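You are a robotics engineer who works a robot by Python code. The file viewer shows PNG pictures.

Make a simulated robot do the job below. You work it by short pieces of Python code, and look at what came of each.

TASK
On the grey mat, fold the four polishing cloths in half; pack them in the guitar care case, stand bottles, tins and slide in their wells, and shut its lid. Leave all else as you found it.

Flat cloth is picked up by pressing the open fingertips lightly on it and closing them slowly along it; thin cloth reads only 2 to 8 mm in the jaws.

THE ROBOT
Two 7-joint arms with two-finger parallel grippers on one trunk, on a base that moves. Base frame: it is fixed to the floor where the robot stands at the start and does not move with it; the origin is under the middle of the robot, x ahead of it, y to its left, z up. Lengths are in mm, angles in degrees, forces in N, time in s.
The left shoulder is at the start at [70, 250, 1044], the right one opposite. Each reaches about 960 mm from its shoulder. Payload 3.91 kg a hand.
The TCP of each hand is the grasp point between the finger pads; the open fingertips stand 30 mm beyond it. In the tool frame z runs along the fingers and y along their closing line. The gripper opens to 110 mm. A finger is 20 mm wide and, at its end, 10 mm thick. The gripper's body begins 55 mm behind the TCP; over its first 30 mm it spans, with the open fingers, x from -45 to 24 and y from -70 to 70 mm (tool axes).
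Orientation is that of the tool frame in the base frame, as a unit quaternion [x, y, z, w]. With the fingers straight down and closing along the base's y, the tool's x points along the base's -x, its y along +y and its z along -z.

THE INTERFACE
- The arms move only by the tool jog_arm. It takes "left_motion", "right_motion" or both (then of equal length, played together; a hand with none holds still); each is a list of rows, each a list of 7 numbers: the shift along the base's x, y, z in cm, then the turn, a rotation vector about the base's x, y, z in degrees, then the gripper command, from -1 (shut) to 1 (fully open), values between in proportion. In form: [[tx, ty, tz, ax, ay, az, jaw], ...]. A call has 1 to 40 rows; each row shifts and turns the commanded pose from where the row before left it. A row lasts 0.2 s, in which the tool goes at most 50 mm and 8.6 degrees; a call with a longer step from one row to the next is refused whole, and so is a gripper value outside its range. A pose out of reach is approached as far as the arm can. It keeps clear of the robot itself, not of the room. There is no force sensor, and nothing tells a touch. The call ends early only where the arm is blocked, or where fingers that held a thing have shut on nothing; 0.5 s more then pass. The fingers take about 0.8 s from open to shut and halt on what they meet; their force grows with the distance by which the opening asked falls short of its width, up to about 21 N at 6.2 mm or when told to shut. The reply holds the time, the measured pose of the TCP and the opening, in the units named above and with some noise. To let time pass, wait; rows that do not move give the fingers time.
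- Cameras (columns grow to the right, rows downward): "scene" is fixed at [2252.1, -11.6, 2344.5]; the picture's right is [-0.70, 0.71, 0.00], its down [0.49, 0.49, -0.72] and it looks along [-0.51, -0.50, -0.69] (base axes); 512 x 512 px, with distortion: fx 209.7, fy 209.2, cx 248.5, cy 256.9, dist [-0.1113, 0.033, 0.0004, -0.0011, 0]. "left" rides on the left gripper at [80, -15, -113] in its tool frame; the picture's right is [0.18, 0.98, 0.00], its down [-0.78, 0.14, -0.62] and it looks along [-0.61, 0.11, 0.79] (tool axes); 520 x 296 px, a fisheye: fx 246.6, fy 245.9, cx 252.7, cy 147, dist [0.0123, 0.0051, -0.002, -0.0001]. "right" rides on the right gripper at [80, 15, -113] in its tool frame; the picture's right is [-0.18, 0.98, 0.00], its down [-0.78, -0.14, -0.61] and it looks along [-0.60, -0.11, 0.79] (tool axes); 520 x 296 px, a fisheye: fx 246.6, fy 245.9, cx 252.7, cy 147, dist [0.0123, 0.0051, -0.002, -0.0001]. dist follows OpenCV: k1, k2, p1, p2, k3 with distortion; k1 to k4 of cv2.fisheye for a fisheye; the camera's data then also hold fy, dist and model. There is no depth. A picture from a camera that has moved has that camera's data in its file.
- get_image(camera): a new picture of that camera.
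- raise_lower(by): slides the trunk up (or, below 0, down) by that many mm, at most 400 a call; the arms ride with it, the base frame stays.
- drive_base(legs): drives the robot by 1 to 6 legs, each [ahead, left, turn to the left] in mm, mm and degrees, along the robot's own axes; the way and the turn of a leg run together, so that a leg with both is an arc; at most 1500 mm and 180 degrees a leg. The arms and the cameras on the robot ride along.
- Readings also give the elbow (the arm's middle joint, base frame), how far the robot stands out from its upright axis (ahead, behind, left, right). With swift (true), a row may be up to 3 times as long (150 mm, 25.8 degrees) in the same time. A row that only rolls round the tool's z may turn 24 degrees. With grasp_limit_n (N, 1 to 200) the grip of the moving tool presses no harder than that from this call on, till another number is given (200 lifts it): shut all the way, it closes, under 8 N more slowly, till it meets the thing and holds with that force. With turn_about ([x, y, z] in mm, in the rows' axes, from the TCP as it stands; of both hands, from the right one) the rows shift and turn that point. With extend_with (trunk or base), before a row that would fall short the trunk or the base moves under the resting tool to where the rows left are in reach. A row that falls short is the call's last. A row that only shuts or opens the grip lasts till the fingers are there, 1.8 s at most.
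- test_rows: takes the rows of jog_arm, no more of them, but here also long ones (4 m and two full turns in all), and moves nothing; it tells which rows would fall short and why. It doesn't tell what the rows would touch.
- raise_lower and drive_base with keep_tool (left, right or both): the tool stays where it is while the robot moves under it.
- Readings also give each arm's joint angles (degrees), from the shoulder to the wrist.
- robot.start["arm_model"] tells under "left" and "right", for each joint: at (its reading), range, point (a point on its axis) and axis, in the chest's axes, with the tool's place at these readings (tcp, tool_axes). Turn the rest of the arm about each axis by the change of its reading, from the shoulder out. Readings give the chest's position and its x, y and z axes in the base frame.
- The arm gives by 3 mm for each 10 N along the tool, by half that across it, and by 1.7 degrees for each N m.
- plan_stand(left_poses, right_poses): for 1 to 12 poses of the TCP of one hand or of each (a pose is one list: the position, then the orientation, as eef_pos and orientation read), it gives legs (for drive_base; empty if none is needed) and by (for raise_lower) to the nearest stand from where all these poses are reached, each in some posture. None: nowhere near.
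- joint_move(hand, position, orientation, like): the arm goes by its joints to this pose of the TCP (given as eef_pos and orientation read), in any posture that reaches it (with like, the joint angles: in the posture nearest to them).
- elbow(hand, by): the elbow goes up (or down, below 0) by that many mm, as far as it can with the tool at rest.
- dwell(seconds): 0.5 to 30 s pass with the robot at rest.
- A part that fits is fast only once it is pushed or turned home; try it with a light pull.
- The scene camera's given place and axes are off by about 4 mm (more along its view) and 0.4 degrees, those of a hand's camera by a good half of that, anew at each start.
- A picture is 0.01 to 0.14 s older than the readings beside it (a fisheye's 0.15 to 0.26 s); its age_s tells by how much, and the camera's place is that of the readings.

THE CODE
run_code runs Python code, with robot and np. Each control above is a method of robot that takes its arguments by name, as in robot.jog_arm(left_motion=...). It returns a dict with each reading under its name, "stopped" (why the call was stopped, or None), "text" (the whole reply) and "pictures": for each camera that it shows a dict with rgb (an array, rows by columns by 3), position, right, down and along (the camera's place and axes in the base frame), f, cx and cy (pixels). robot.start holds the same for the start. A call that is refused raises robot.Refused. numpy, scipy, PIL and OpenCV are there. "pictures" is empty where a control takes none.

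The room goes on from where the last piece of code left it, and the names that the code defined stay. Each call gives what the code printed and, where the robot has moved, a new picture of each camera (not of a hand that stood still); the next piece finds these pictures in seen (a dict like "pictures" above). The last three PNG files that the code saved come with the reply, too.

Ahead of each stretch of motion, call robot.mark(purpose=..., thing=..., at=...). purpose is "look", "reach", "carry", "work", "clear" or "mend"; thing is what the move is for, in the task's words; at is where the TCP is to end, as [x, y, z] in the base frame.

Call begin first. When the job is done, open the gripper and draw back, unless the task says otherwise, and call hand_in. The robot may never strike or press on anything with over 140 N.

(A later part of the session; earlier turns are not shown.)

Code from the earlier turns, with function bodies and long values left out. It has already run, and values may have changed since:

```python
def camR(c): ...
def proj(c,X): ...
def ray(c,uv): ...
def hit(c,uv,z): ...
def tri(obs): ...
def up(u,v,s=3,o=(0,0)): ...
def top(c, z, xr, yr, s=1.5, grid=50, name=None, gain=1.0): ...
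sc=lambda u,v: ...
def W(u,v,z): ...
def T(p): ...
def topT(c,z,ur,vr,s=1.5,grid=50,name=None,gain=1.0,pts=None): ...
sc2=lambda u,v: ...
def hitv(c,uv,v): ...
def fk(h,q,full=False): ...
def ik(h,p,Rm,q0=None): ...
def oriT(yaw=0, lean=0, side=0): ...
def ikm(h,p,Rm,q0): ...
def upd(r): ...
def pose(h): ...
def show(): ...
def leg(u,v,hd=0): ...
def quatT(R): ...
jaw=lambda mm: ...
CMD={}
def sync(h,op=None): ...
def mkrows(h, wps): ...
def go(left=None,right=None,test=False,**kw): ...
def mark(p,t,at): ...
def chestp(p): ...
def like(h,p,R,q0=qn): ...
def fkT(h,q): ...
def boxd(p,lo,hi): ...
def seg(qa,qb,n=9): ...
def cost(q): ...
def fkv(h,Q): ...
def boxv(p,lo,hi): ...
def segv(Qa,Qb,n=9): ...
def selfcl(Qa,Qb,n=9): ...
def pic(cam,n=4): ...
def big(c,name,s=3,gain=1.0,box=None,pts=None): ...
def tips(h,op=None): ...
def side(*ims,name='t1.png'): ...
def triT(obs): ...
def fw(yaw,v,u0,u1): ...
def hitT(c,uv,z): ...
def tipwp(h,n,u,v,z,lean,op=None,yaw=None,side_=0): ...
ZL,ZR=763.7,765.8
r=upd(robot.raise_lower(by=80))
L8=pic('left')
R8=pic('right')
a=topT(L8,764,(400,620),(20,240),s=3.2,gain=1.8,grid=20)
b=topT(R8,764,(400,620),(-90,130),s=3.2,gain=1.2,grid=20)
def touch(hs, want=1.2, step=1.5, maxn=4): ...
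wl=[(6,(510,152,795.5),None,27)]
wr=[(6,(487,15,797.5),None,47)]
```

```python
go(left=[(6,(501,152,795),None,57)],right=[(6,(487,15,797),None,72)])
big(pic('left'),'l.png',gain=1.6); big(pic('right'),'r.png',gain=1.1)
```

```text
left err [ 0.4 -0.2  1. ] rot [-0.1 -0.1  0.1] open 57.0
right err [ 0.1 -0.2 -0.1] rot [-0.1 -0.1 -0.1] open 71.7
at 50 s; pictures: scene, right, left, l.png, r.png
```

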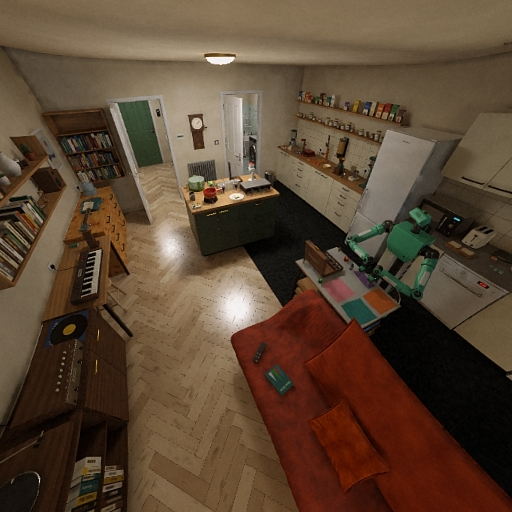

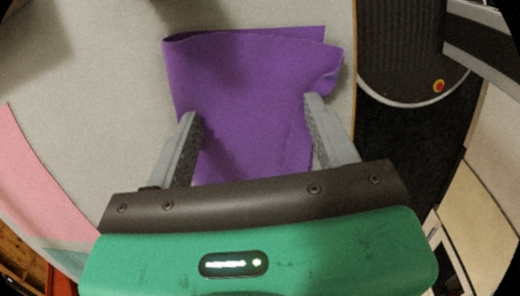

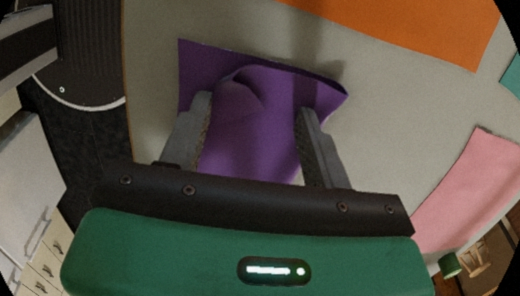

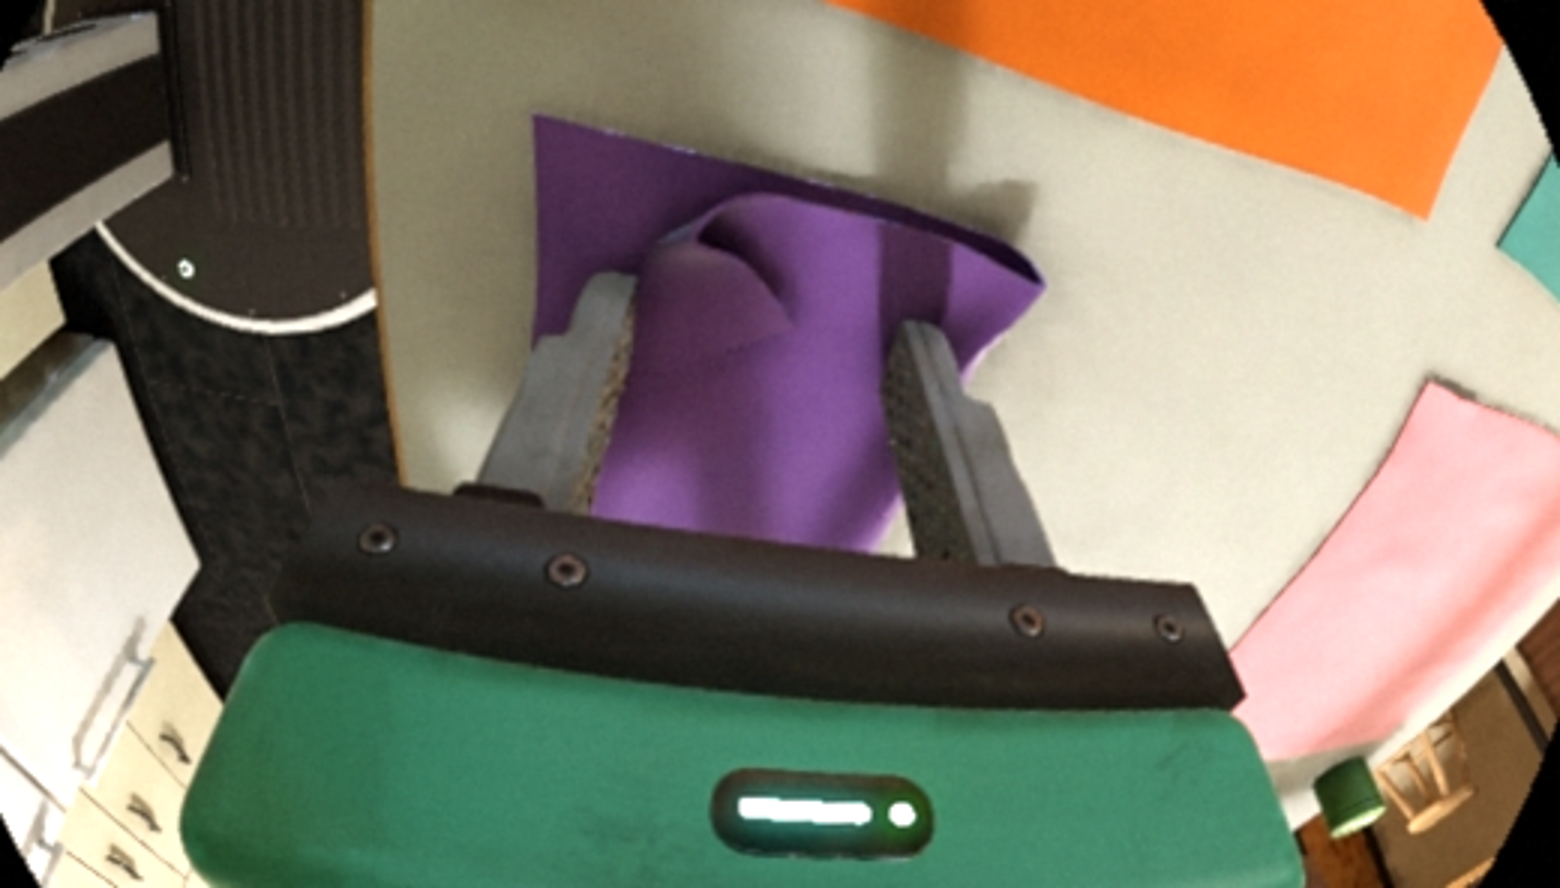

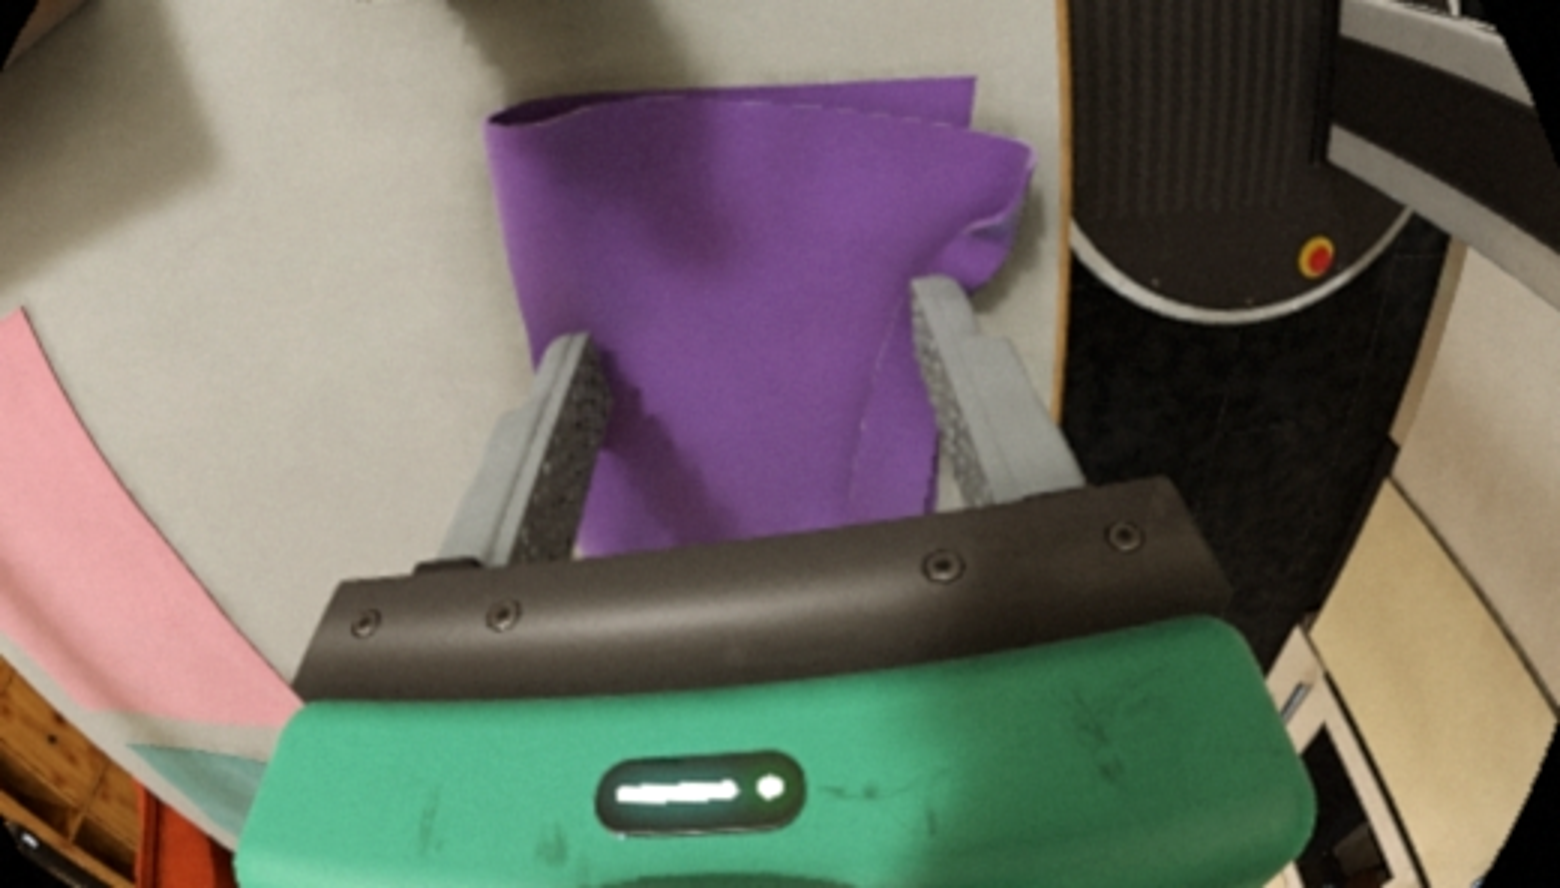

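```python
mark('mend','purple polishing cloth',(540,145,835))
go(left=[(2,(501,152,812),None,57),(4,(540,145,838),None,42)],right=[(2,(487,15,814),None,72),(4,(522,-5,838),None,46)])
L9=pic('left'); R9=pic('right')
big(L9,'l.png',gain=1.6); big(R9,'r.png',gain=1.1)
a=topT(L9,766,(400,620),(20,240),s=3.2,gain=1.8,grid=20); b=topT(R9,766,(400,620),(-90,130),s=3.2,gain=1.2,grid=20); side(a,b)
```

```text
left err [0.3 0.2 0.9] rot [-0.3 -0.2  0.1] open 42.2
right err [-0.6 -0.3  0.2] rot [-0.   0.2 -0.1] open 45.8
at 52 s; pictures: scene, right, left, l.png, r.png, t1.png
```

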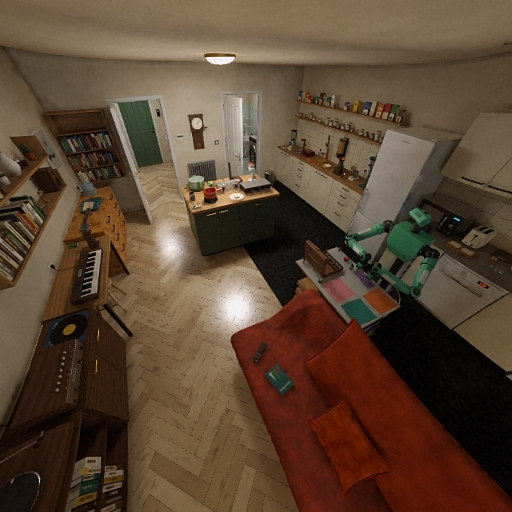

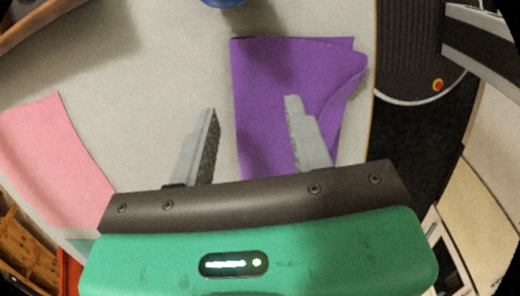

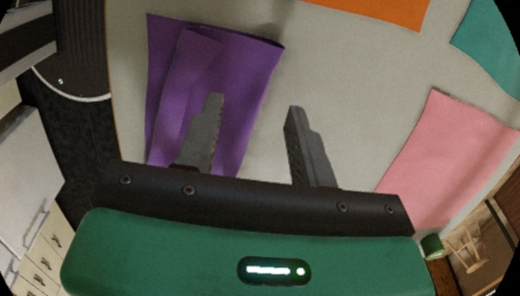

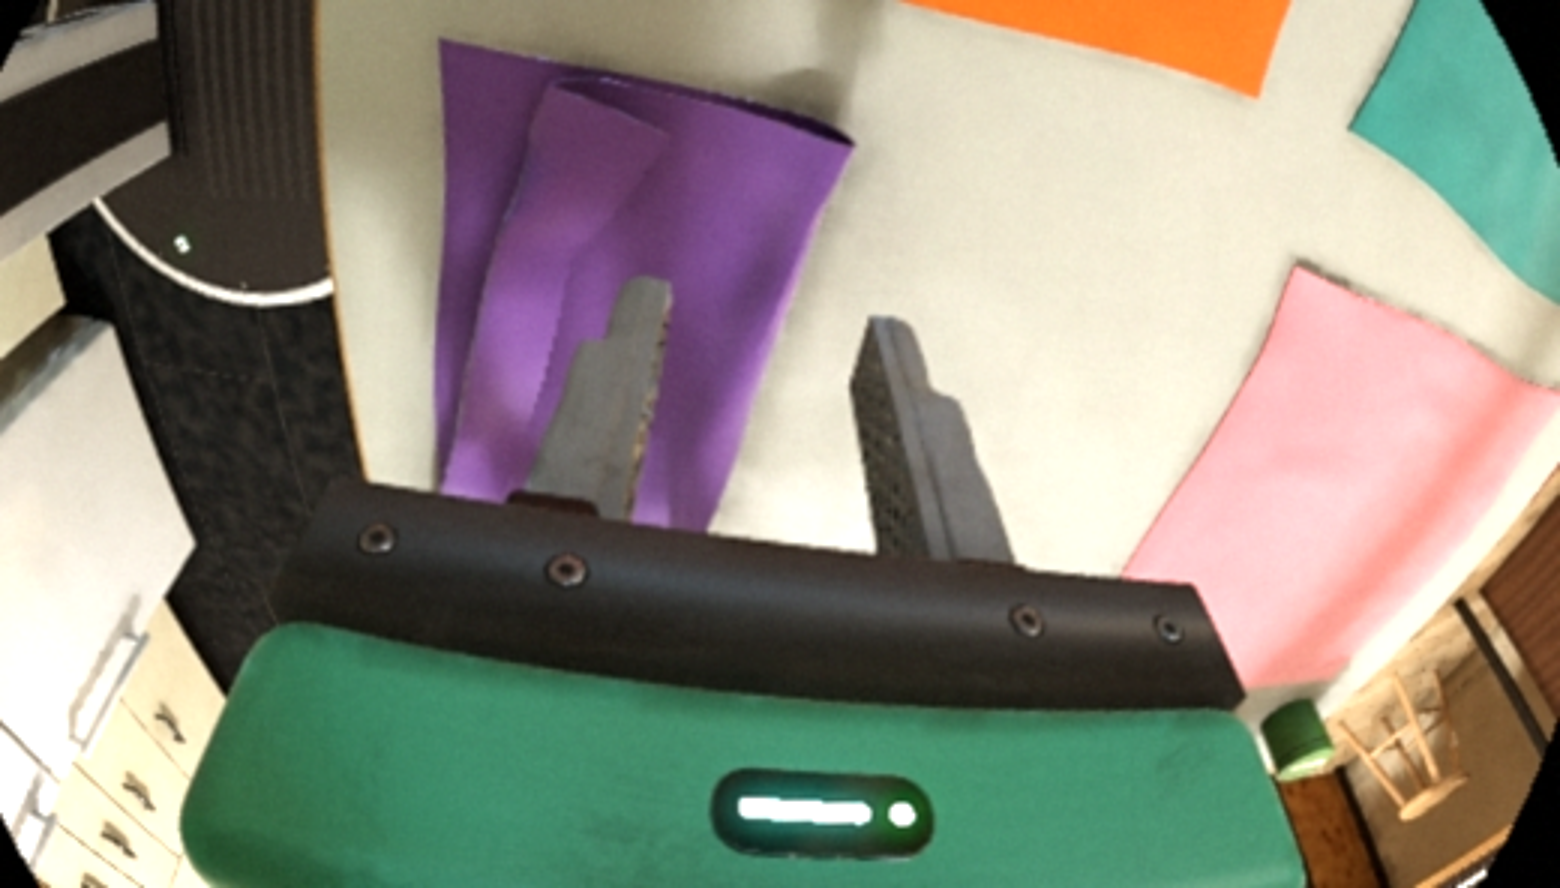

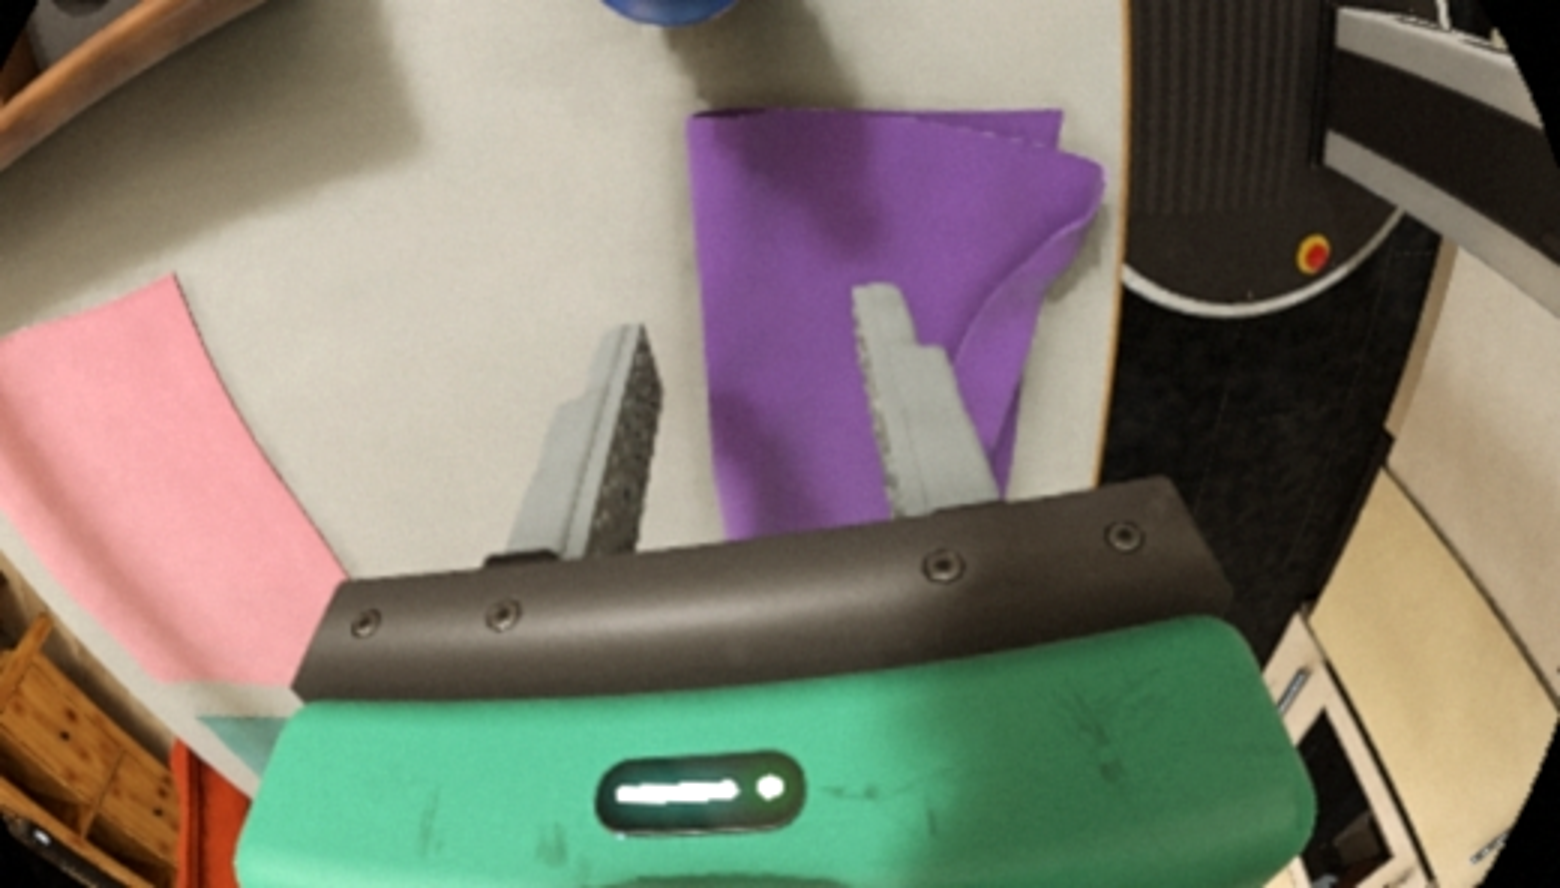

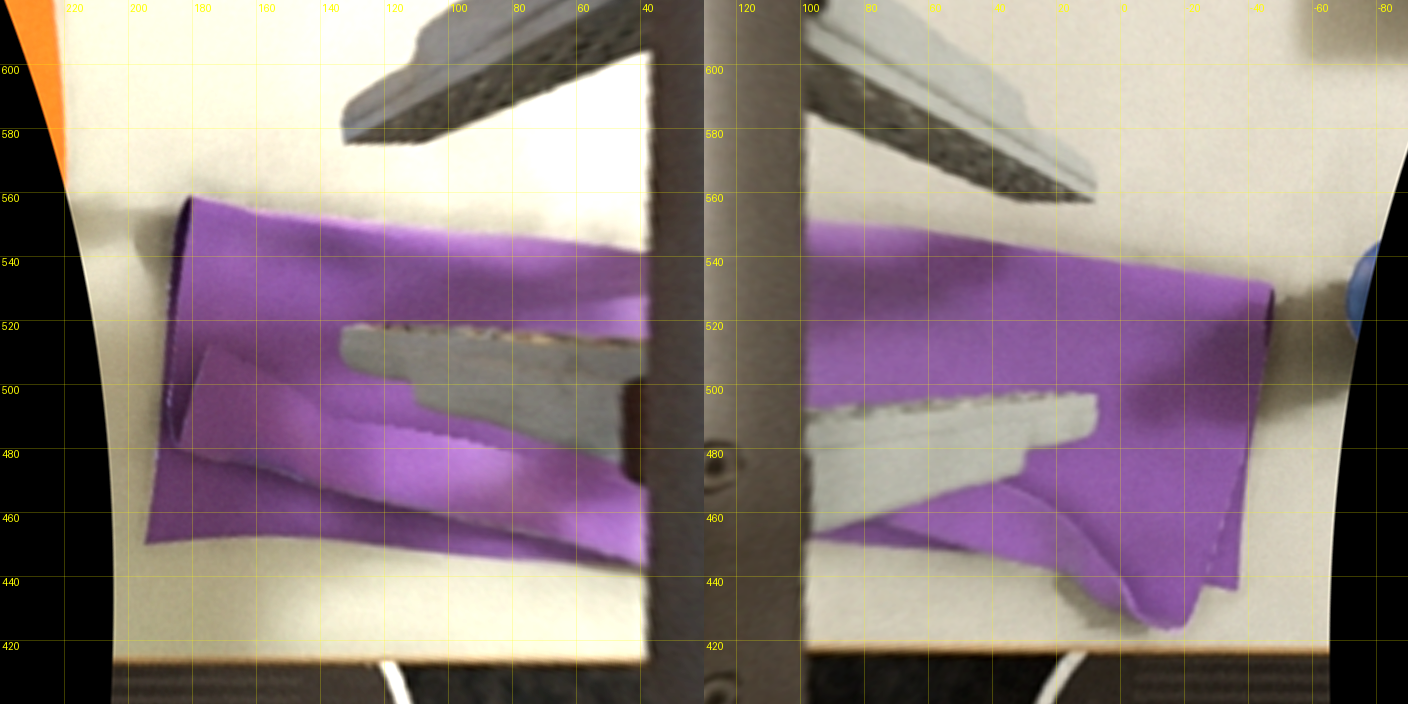

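```python
mark('mend','purple polishing cloth',(535,145,793))
go(left=[(5,(535,145,793),oriT(-90,-1.2),40)],right=[(5,(519.5,-5,794.5),oriT(90,-1.2),44)])
touch(['left','right'],want=1.5); print(CMD['left'][0],CMD['right'][0])
I0=big(pic('left',2),None,s=4,gain=2.,box=(140,20,350,190)); I1=big(pic('right',2),None,s=4,gain=1.2,box=(150,20,360,190)); side(I0,I1)
```

```text
left err [-0.5 -0.2  1.5] rot [ 0.1 -0.6  0.1] open 39.0
right err [ 0.1 -0.1  0.6] rot [ 0.  -0.5 -0.1] open 45.8
right err [-0.1 -0.3  1.7] rot [ 0.  -0.5 -0.1] open 45.4
[535. 145. 793.] [519.5  -5.  793. ]
at 54 s; pictures: scene, right, left, t1.png
```

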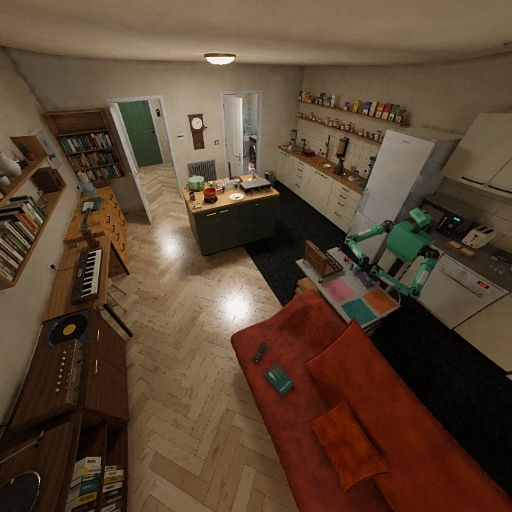

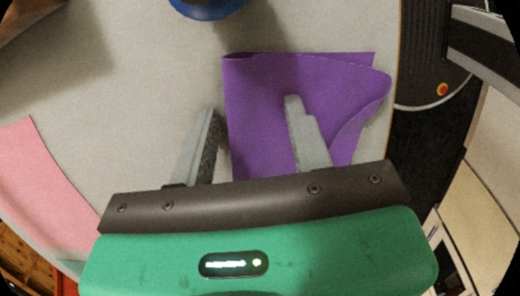

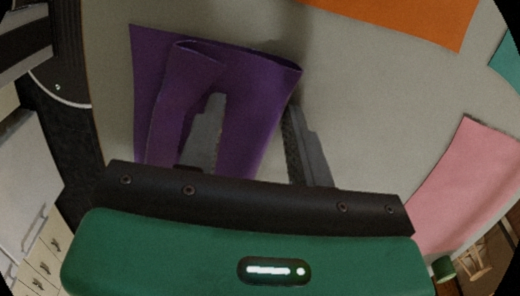

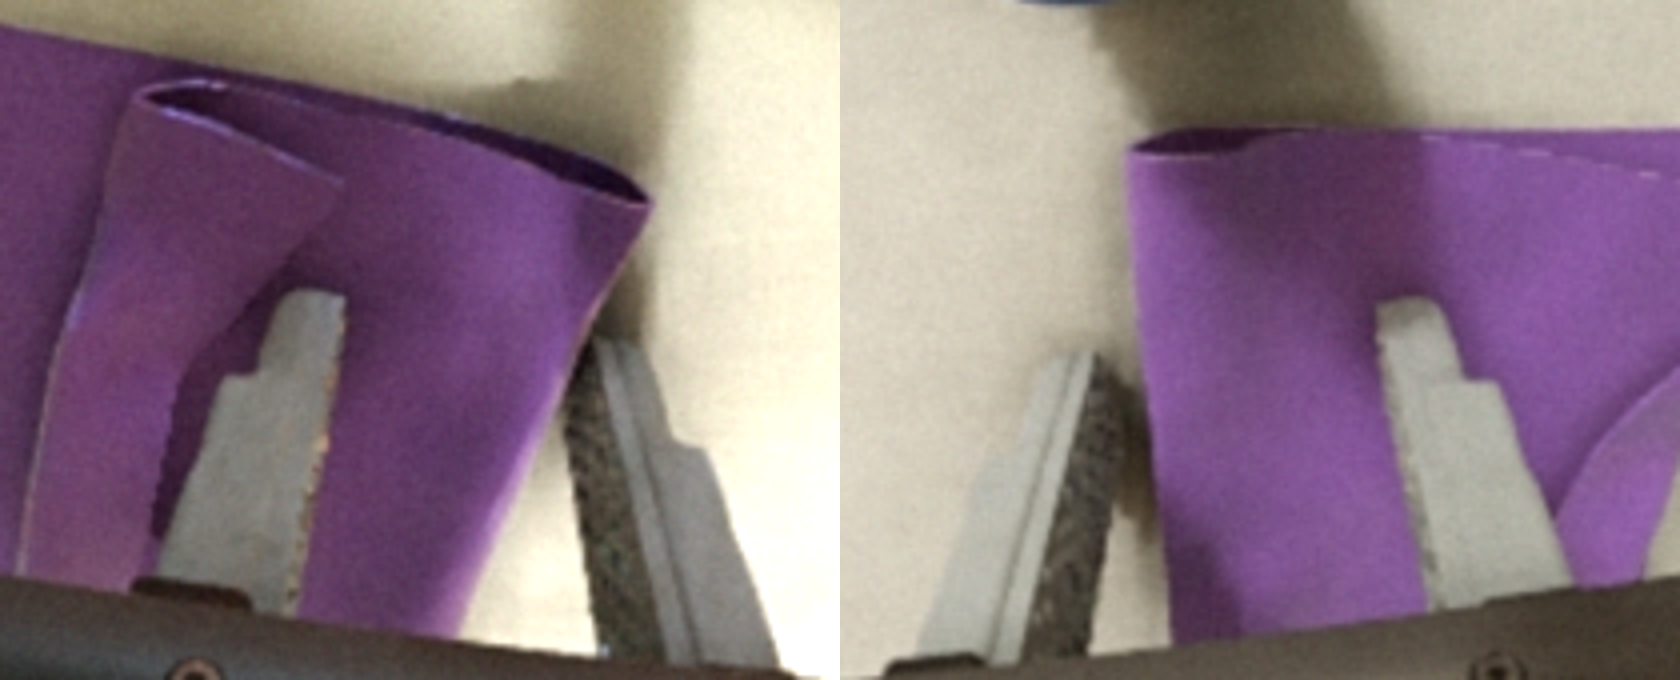

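```python
go(left=[(9,(534,145,793),None,0),(1,None,None,0)],right=[(9,(526.5,-5,793),None,0),(1,None,None,0)])
def two(g=(2.,1.2),s=4,box=((100,0,310,190),(180,0,390,190))):
    I0=big(pic('left',2),None,s=s,gain=g[0],box=box[0]); I1=big(pic('right',2),None,s=s,gain=g[1],box=box[1]); side(I0,I1)
two()
```

```text
left err [-0.2 -0.4  1.9] rot [-0.2 -0.1 -0.1] open 4.8
right err [-0.5 -0.5  2.1] rot [ 0.  -0.5 -0.1] open 2.2
at 57 s; pictures: scene, right, left, t1.png
```

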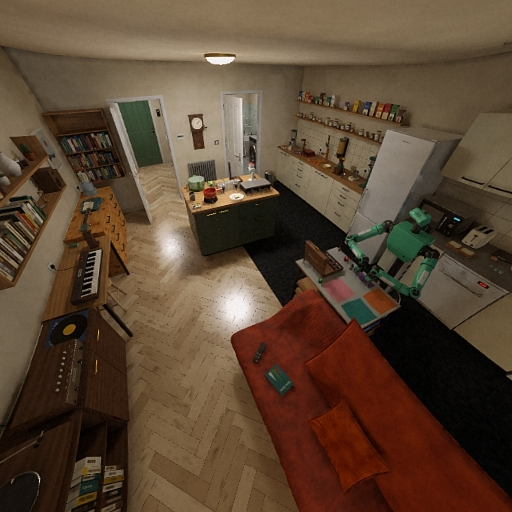

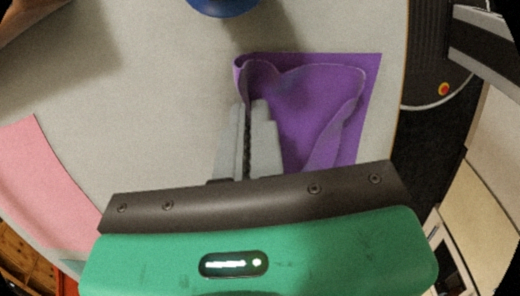

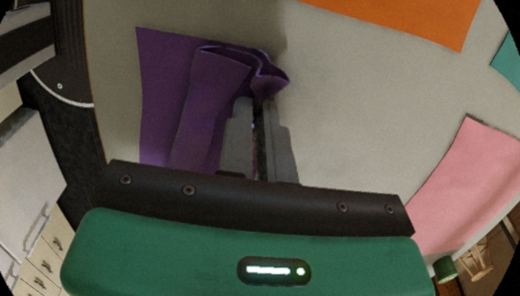

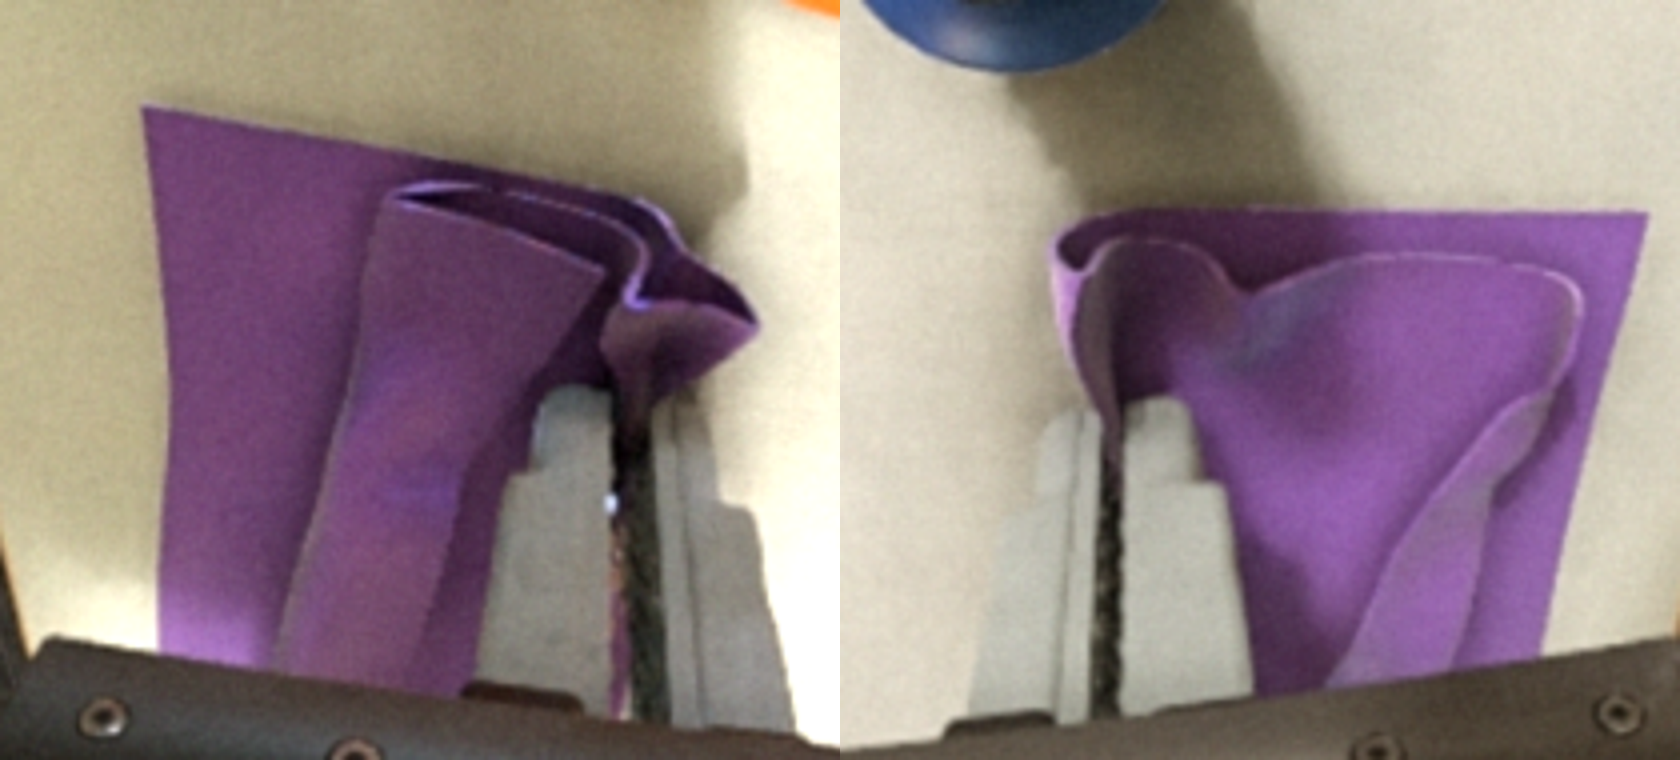

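```python
mark('mend','purple polishing cloth',(480,146,920))
go(left=[(4,(505,146,850),oriT(-90),0),(5,(484,147,920),None,0)],right=[(4,(502,-6,851),oriT(90),0),(5,(486,-7,921),None,0)]); show()
big(pic('left'),'l.png',gain=1.6); big(pic('right'),'r.png',gain=1.1)
def scene(box=(300,240,400,330),s=12,name='s.png',n=6):
    c=pic('scene',n); big(c,name,s=s,gain=1.7,box=box); return c
scene();
```

```text
left err [-0.3 -0.6  1.1] rot [-0.3 -0.1  0. ] open 4.8
right err [-0.6  0.6  1. ] rot [ 0.3 -0.2 -0.1] open 2.2
left [483.7 146.4 921.1] z [ 0.001 -0.006 -1.   ] x [-0.    1.   -0.01] open 4.8 q [73, 29, -72, 111, -101, 104, 168] elb [ 388.1  495.8 1026. ]
right [485.4  -6.4 922. ] z [ 0.003  0.005 -1.   ] x [-0. -1. -0.] open 2.2 q [75, 28, -74, 110, -100, 102, 169] elb [ 390.8 -358.  1036.9]
base [-28.4  67.9] -0.4 chest z 1124.3 t 59.3
at 61 s; pictures: scene, right, left, l.png, r.png, s.png
```

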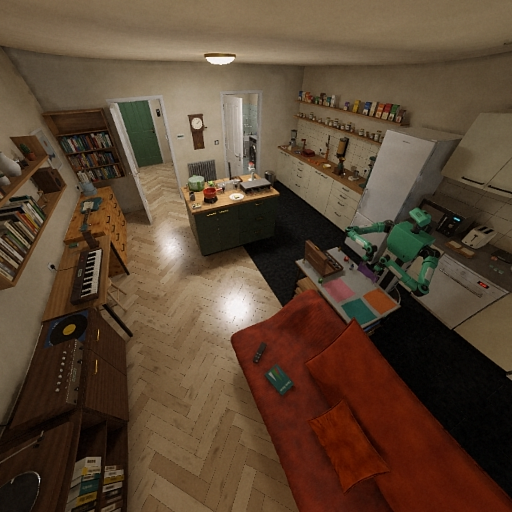

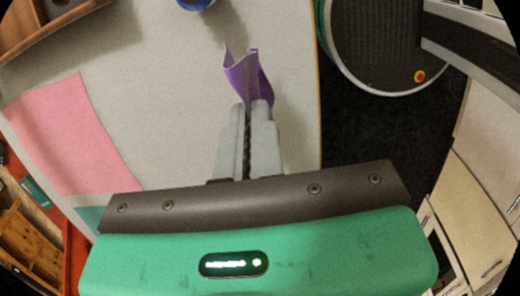

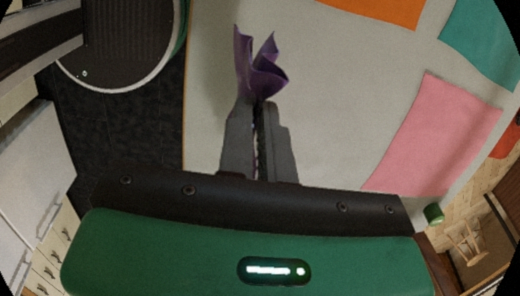

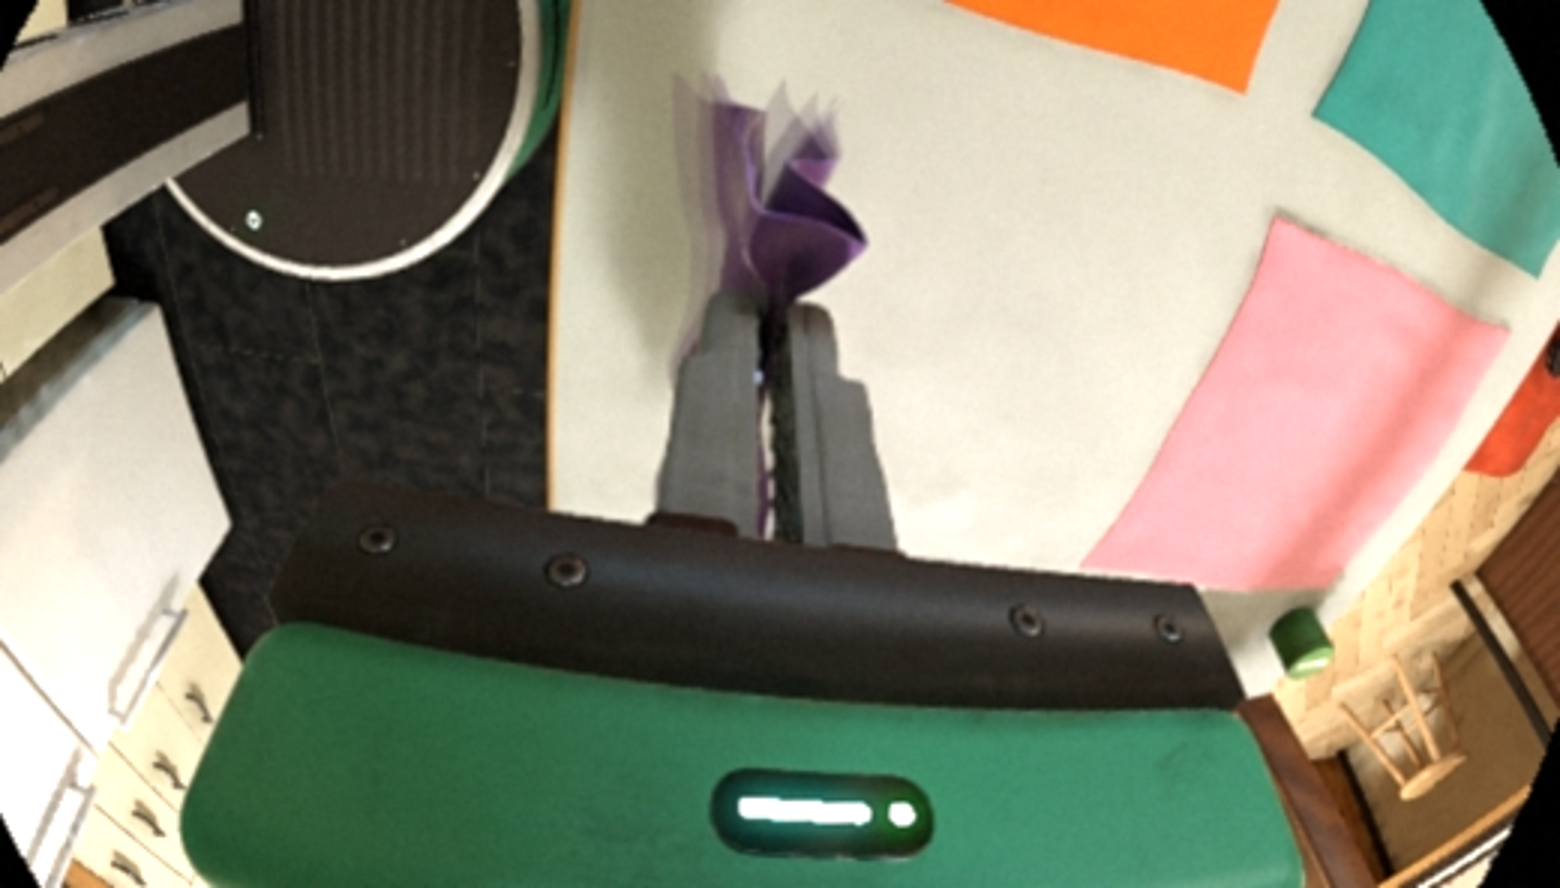

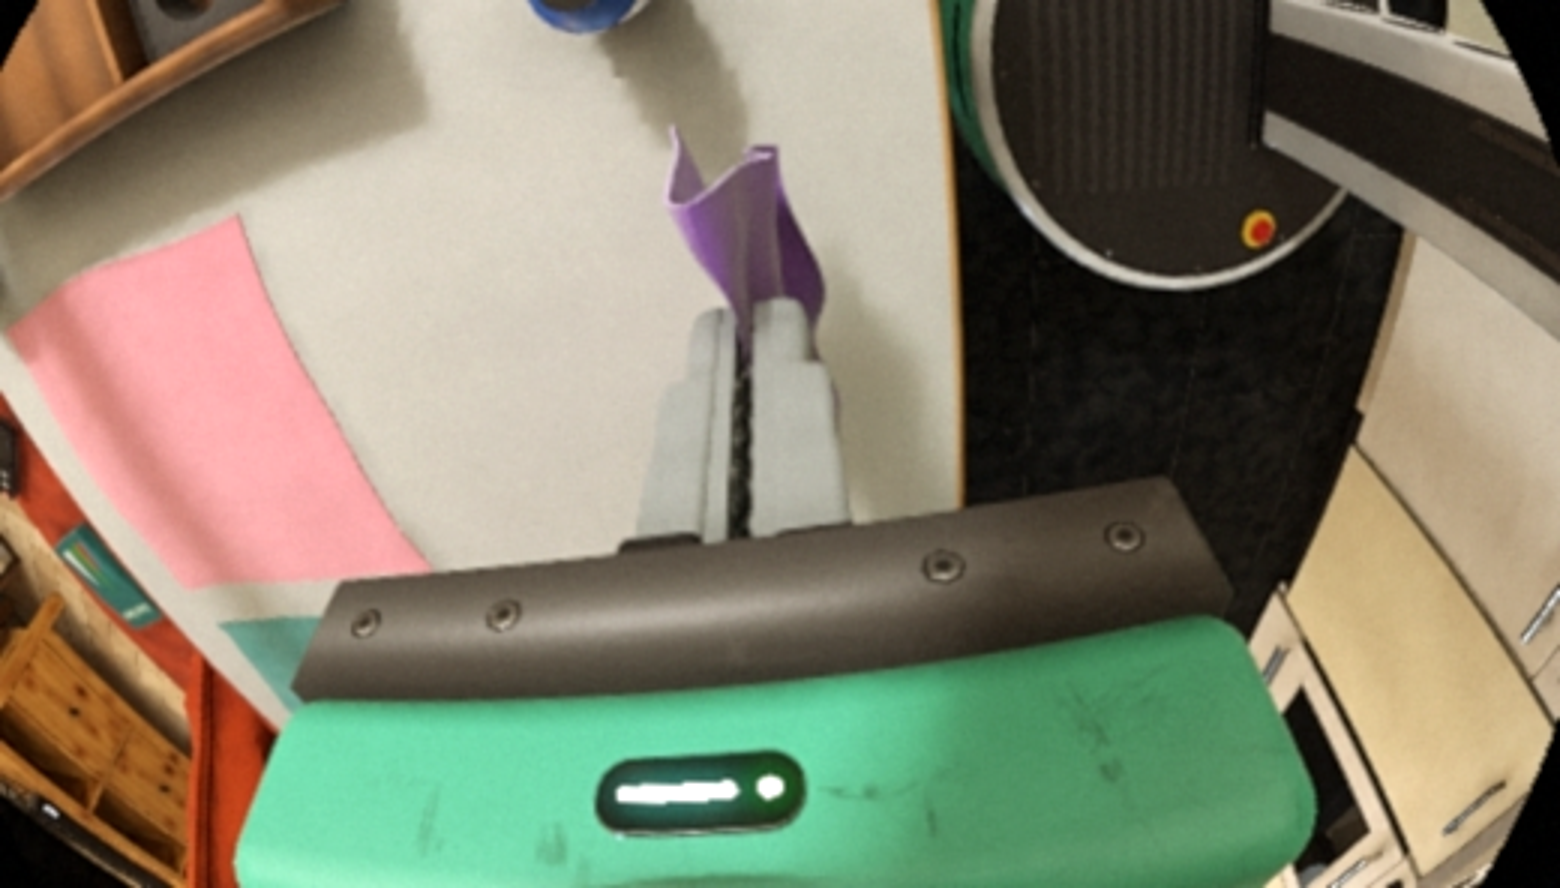

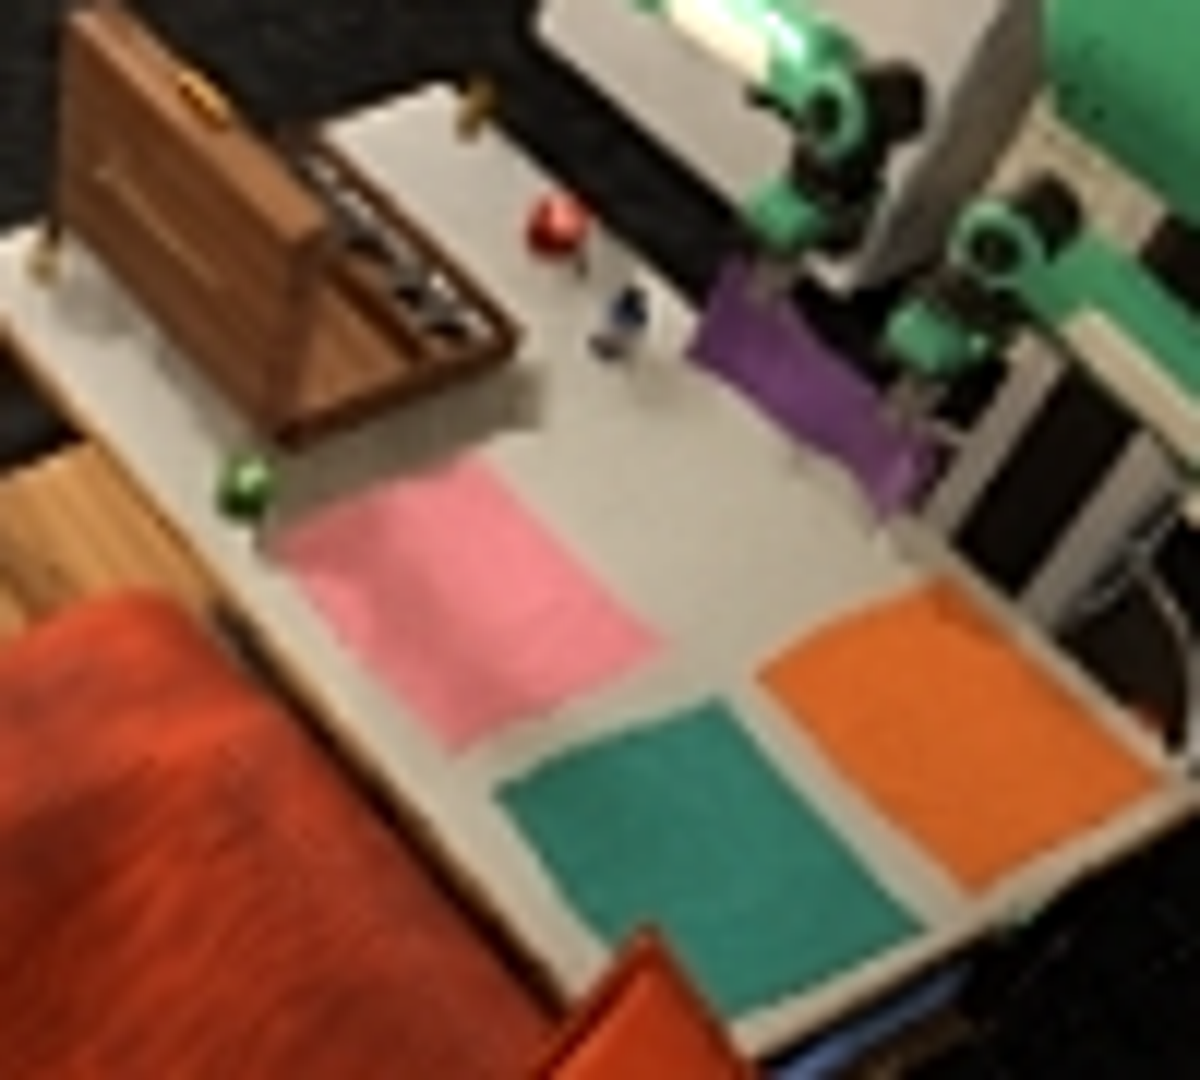

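```python
Lh=pic('left',1); Rh=pic('right',1)
side(big(Lh,None,s=7,gain=2.2,box=(200,0,320,130)),big(Rh,None,s=7,gain=1.3,box=(195,0,315,130)))
```

```text
at 61 s; pictures: t1.png
```

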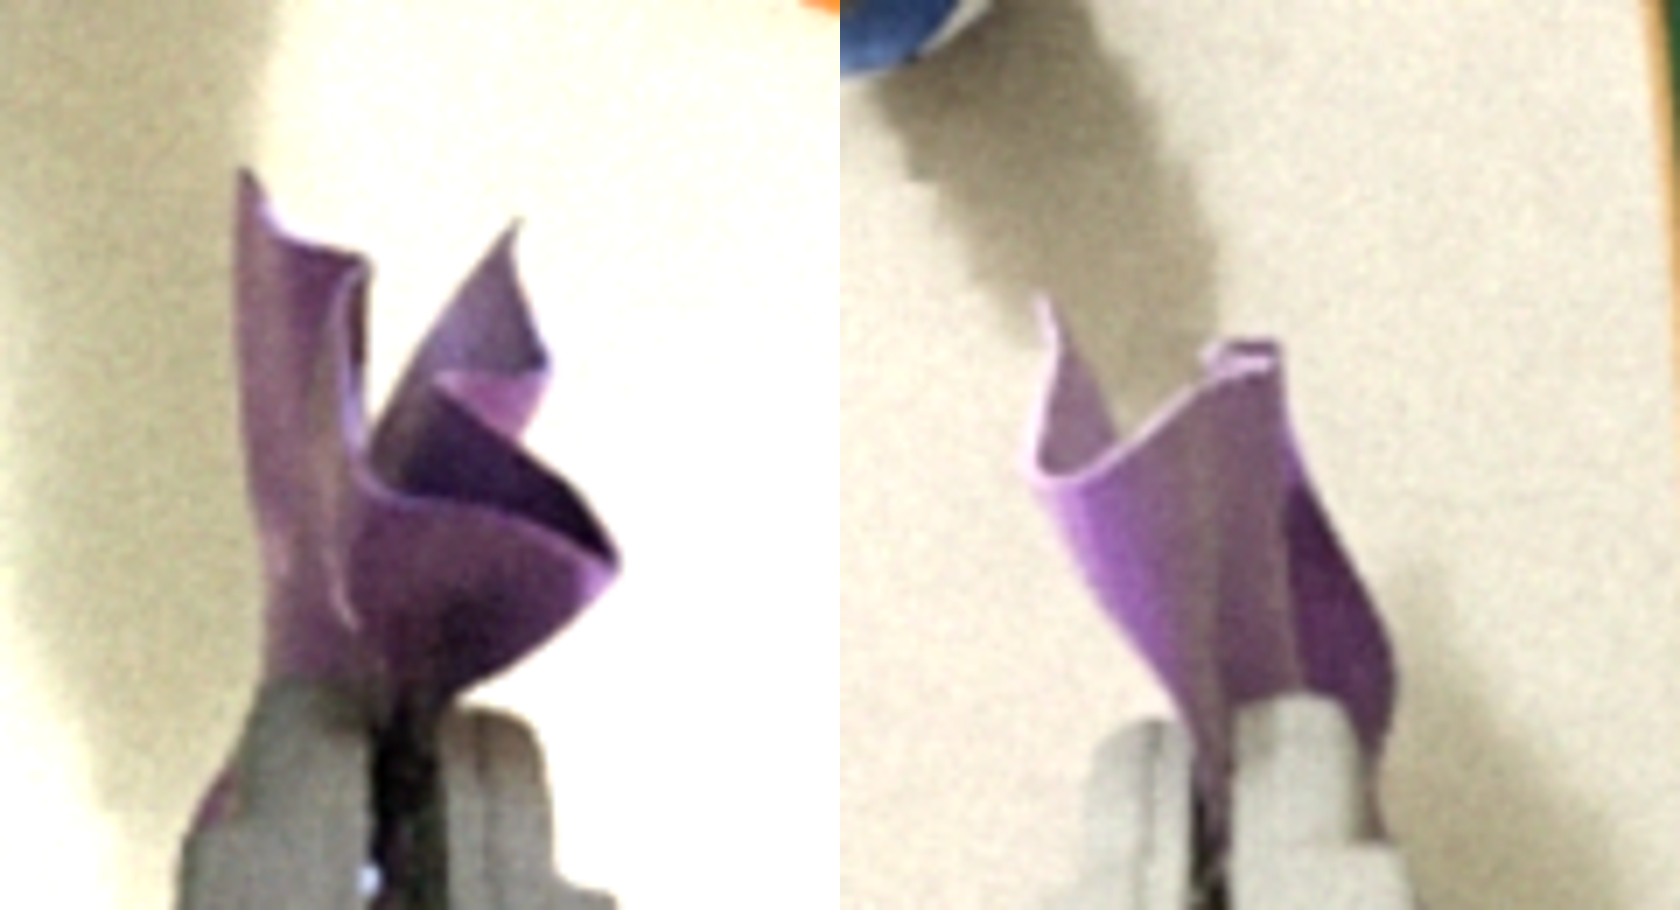

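```python
def lay(h,u0,v,zm,Lh=100,drag=130,leanend=-20):
    return [tipwp(h,3,u0+0.12*drag,v,zm+Lh,0,0),tipwp(h,3,u0+0.42*drag,v,zm+Lh*0.74,leanend*.25,0),tipwp(h,4,u0+0.82*drag,v,zm+Lh*0.3,leanend*.7,0),tipwp(h,3,u0+drag,v,zm+12,leanend,0)]
wl=lay('left',484,147,763); wr=lay('right',486,-7,764.5)
go(left=wl,right=wr,test=True)
mark('mend','purple polishing cloth',wl[-1][1])
go(left=wl,right=wr); show(); two(box=((60,0,310,190),(180,0,430,190)),s=3)
```

```text
{'left_motion': (13, np.float64(2.0), np.float64(2.3)), 'right_motion': (13, np.float64(2.0), np.float64(2.3))}
every row is in reach
left err [-0.6 -0.2  1.2] rot [-0.2 -0.2  0.2] open 4.8
right err [-0.4  0.4  0.7] rot [ 0.1 -0.2 -0.3] open 2.2
left [623.6 146.8 804.4] z [-0.339 -0.005 -0.941] x [-0.  1. -0.] open 4.8 q [70, 15, -75, 63, -96, 103, 138] elb [412.9 401.5 998.1]
right [625.9  -6.6 805.4] z [-0.339  0.004 -0.941] x [-0. -1. -0.] open 2.2 q [72, 14, -77, 62, -95, 102, 138] elb [ 415.3 -260.3 1004. ]
base [-28.4  67.9] -0.4 chest z 1124.2 t 64.2
at 64 s; pictures: scene, right, left, t1.png
```

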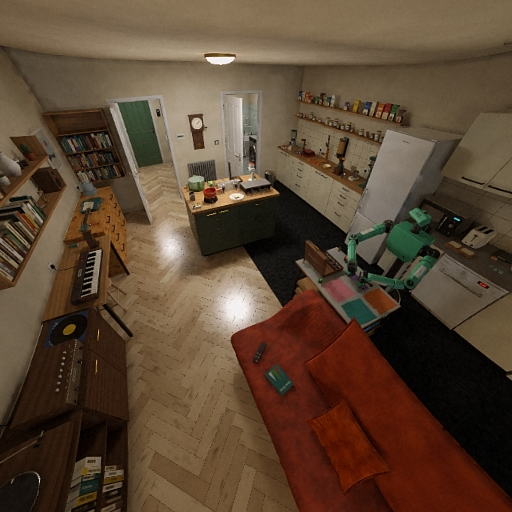

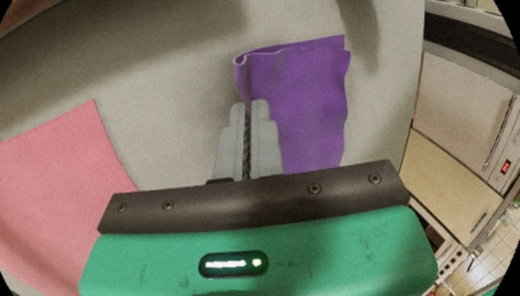

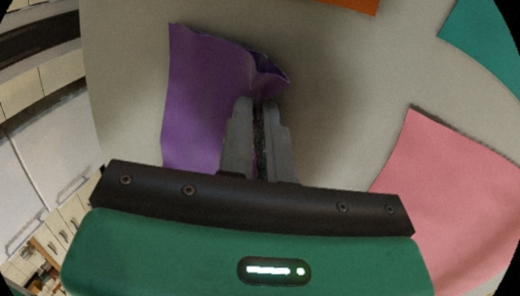

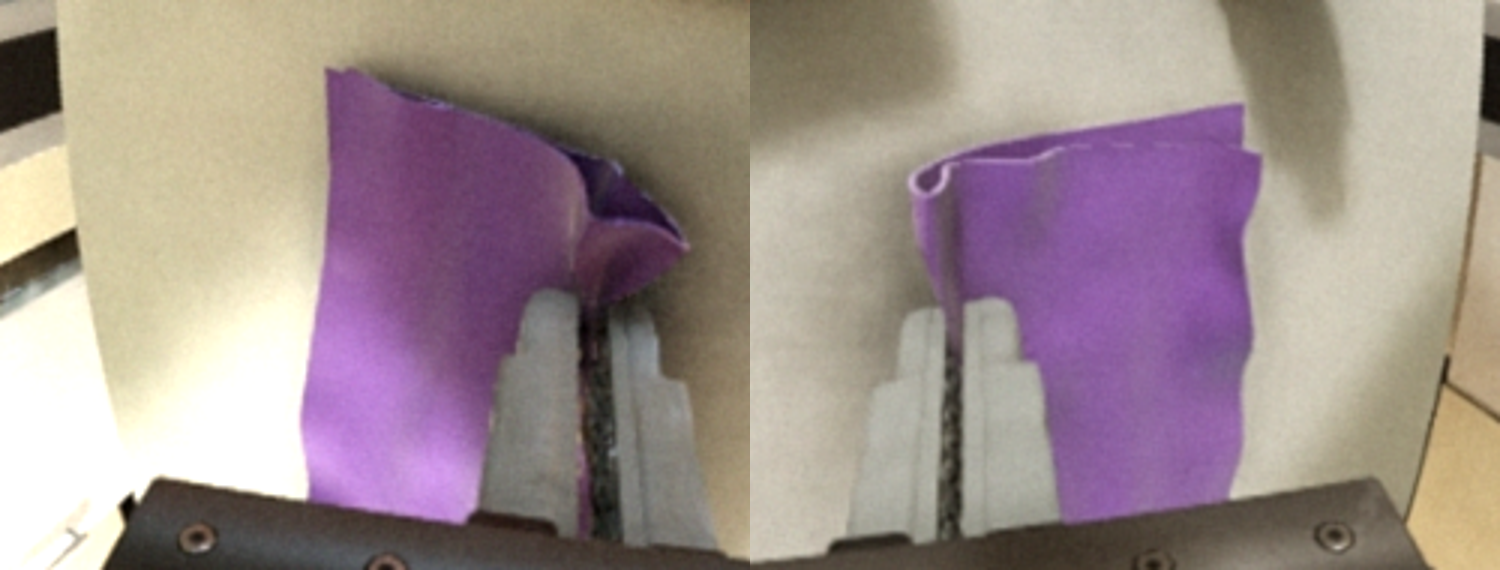

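```python
def release(h,u,v,zm,lean=-20,op=42,up_=70,du=25):
    s=np.sign(-lean)
    return [tipwp(h,3,u+s*op/2*0.94,v,zm+12+op/2*0.3,lean,op),tipwp(h,2,u+s*(op/2+12),v,zm+28,lean*0.8,op),tipwp(h,4,u+s*(op/2+du),v,zm+up_,0,op)]
wl=release('left',614,147,763,up_=90); wr=release('right',616,-7,764.5,up_=90)
mark('clear','purple polishing cloth',wl[-1][1])
go(left=wl,right=wr); show()
def tops(ur,vl,vr,z=764,s=3.0,g=(1.7,1.15),n=3):
    global Lc,Rc
    Lc=pic('left',n); Rc=pic('right',n)
    side(topT(Lc,z,ur,vl,s=s,gain=g[0],grid=20),topT(Rc,z,ur,vr,s=s,gain=g[1],grid=20))
tops((480,760),(-20,230),(-90,160),s=2.8)
```

```text
left err [0.3 0.7 0.8] rot [-0.1 -0.1  0.1] open 41.9
right err [-0.1 -0.1  0.6] rot [-0.1 -0.3 -0.3] open 42.2
left [660.3 147.7 883.8] z [ 0.002 -0.001 -1.   ] x [-0.  1. -0.] open 41.9 q [77, 19, -75, 75, -105, 96, 143] elb [ 417.7  430.2 1040.9]
right [661.9  -7.1 885.1] z [ 0.006 -0.002 -1.   ] x [-0.01 -1.    0.  ] open 42.2 q [78, 18, -77, 74, -104, 95, 144] elb [ 419.6 -291.  1049.1]
base [-28.4  67.9] -0.4 chest z 1124.2 t 66.5
at 66 s; pictures: scene, right, left, t1.png
```

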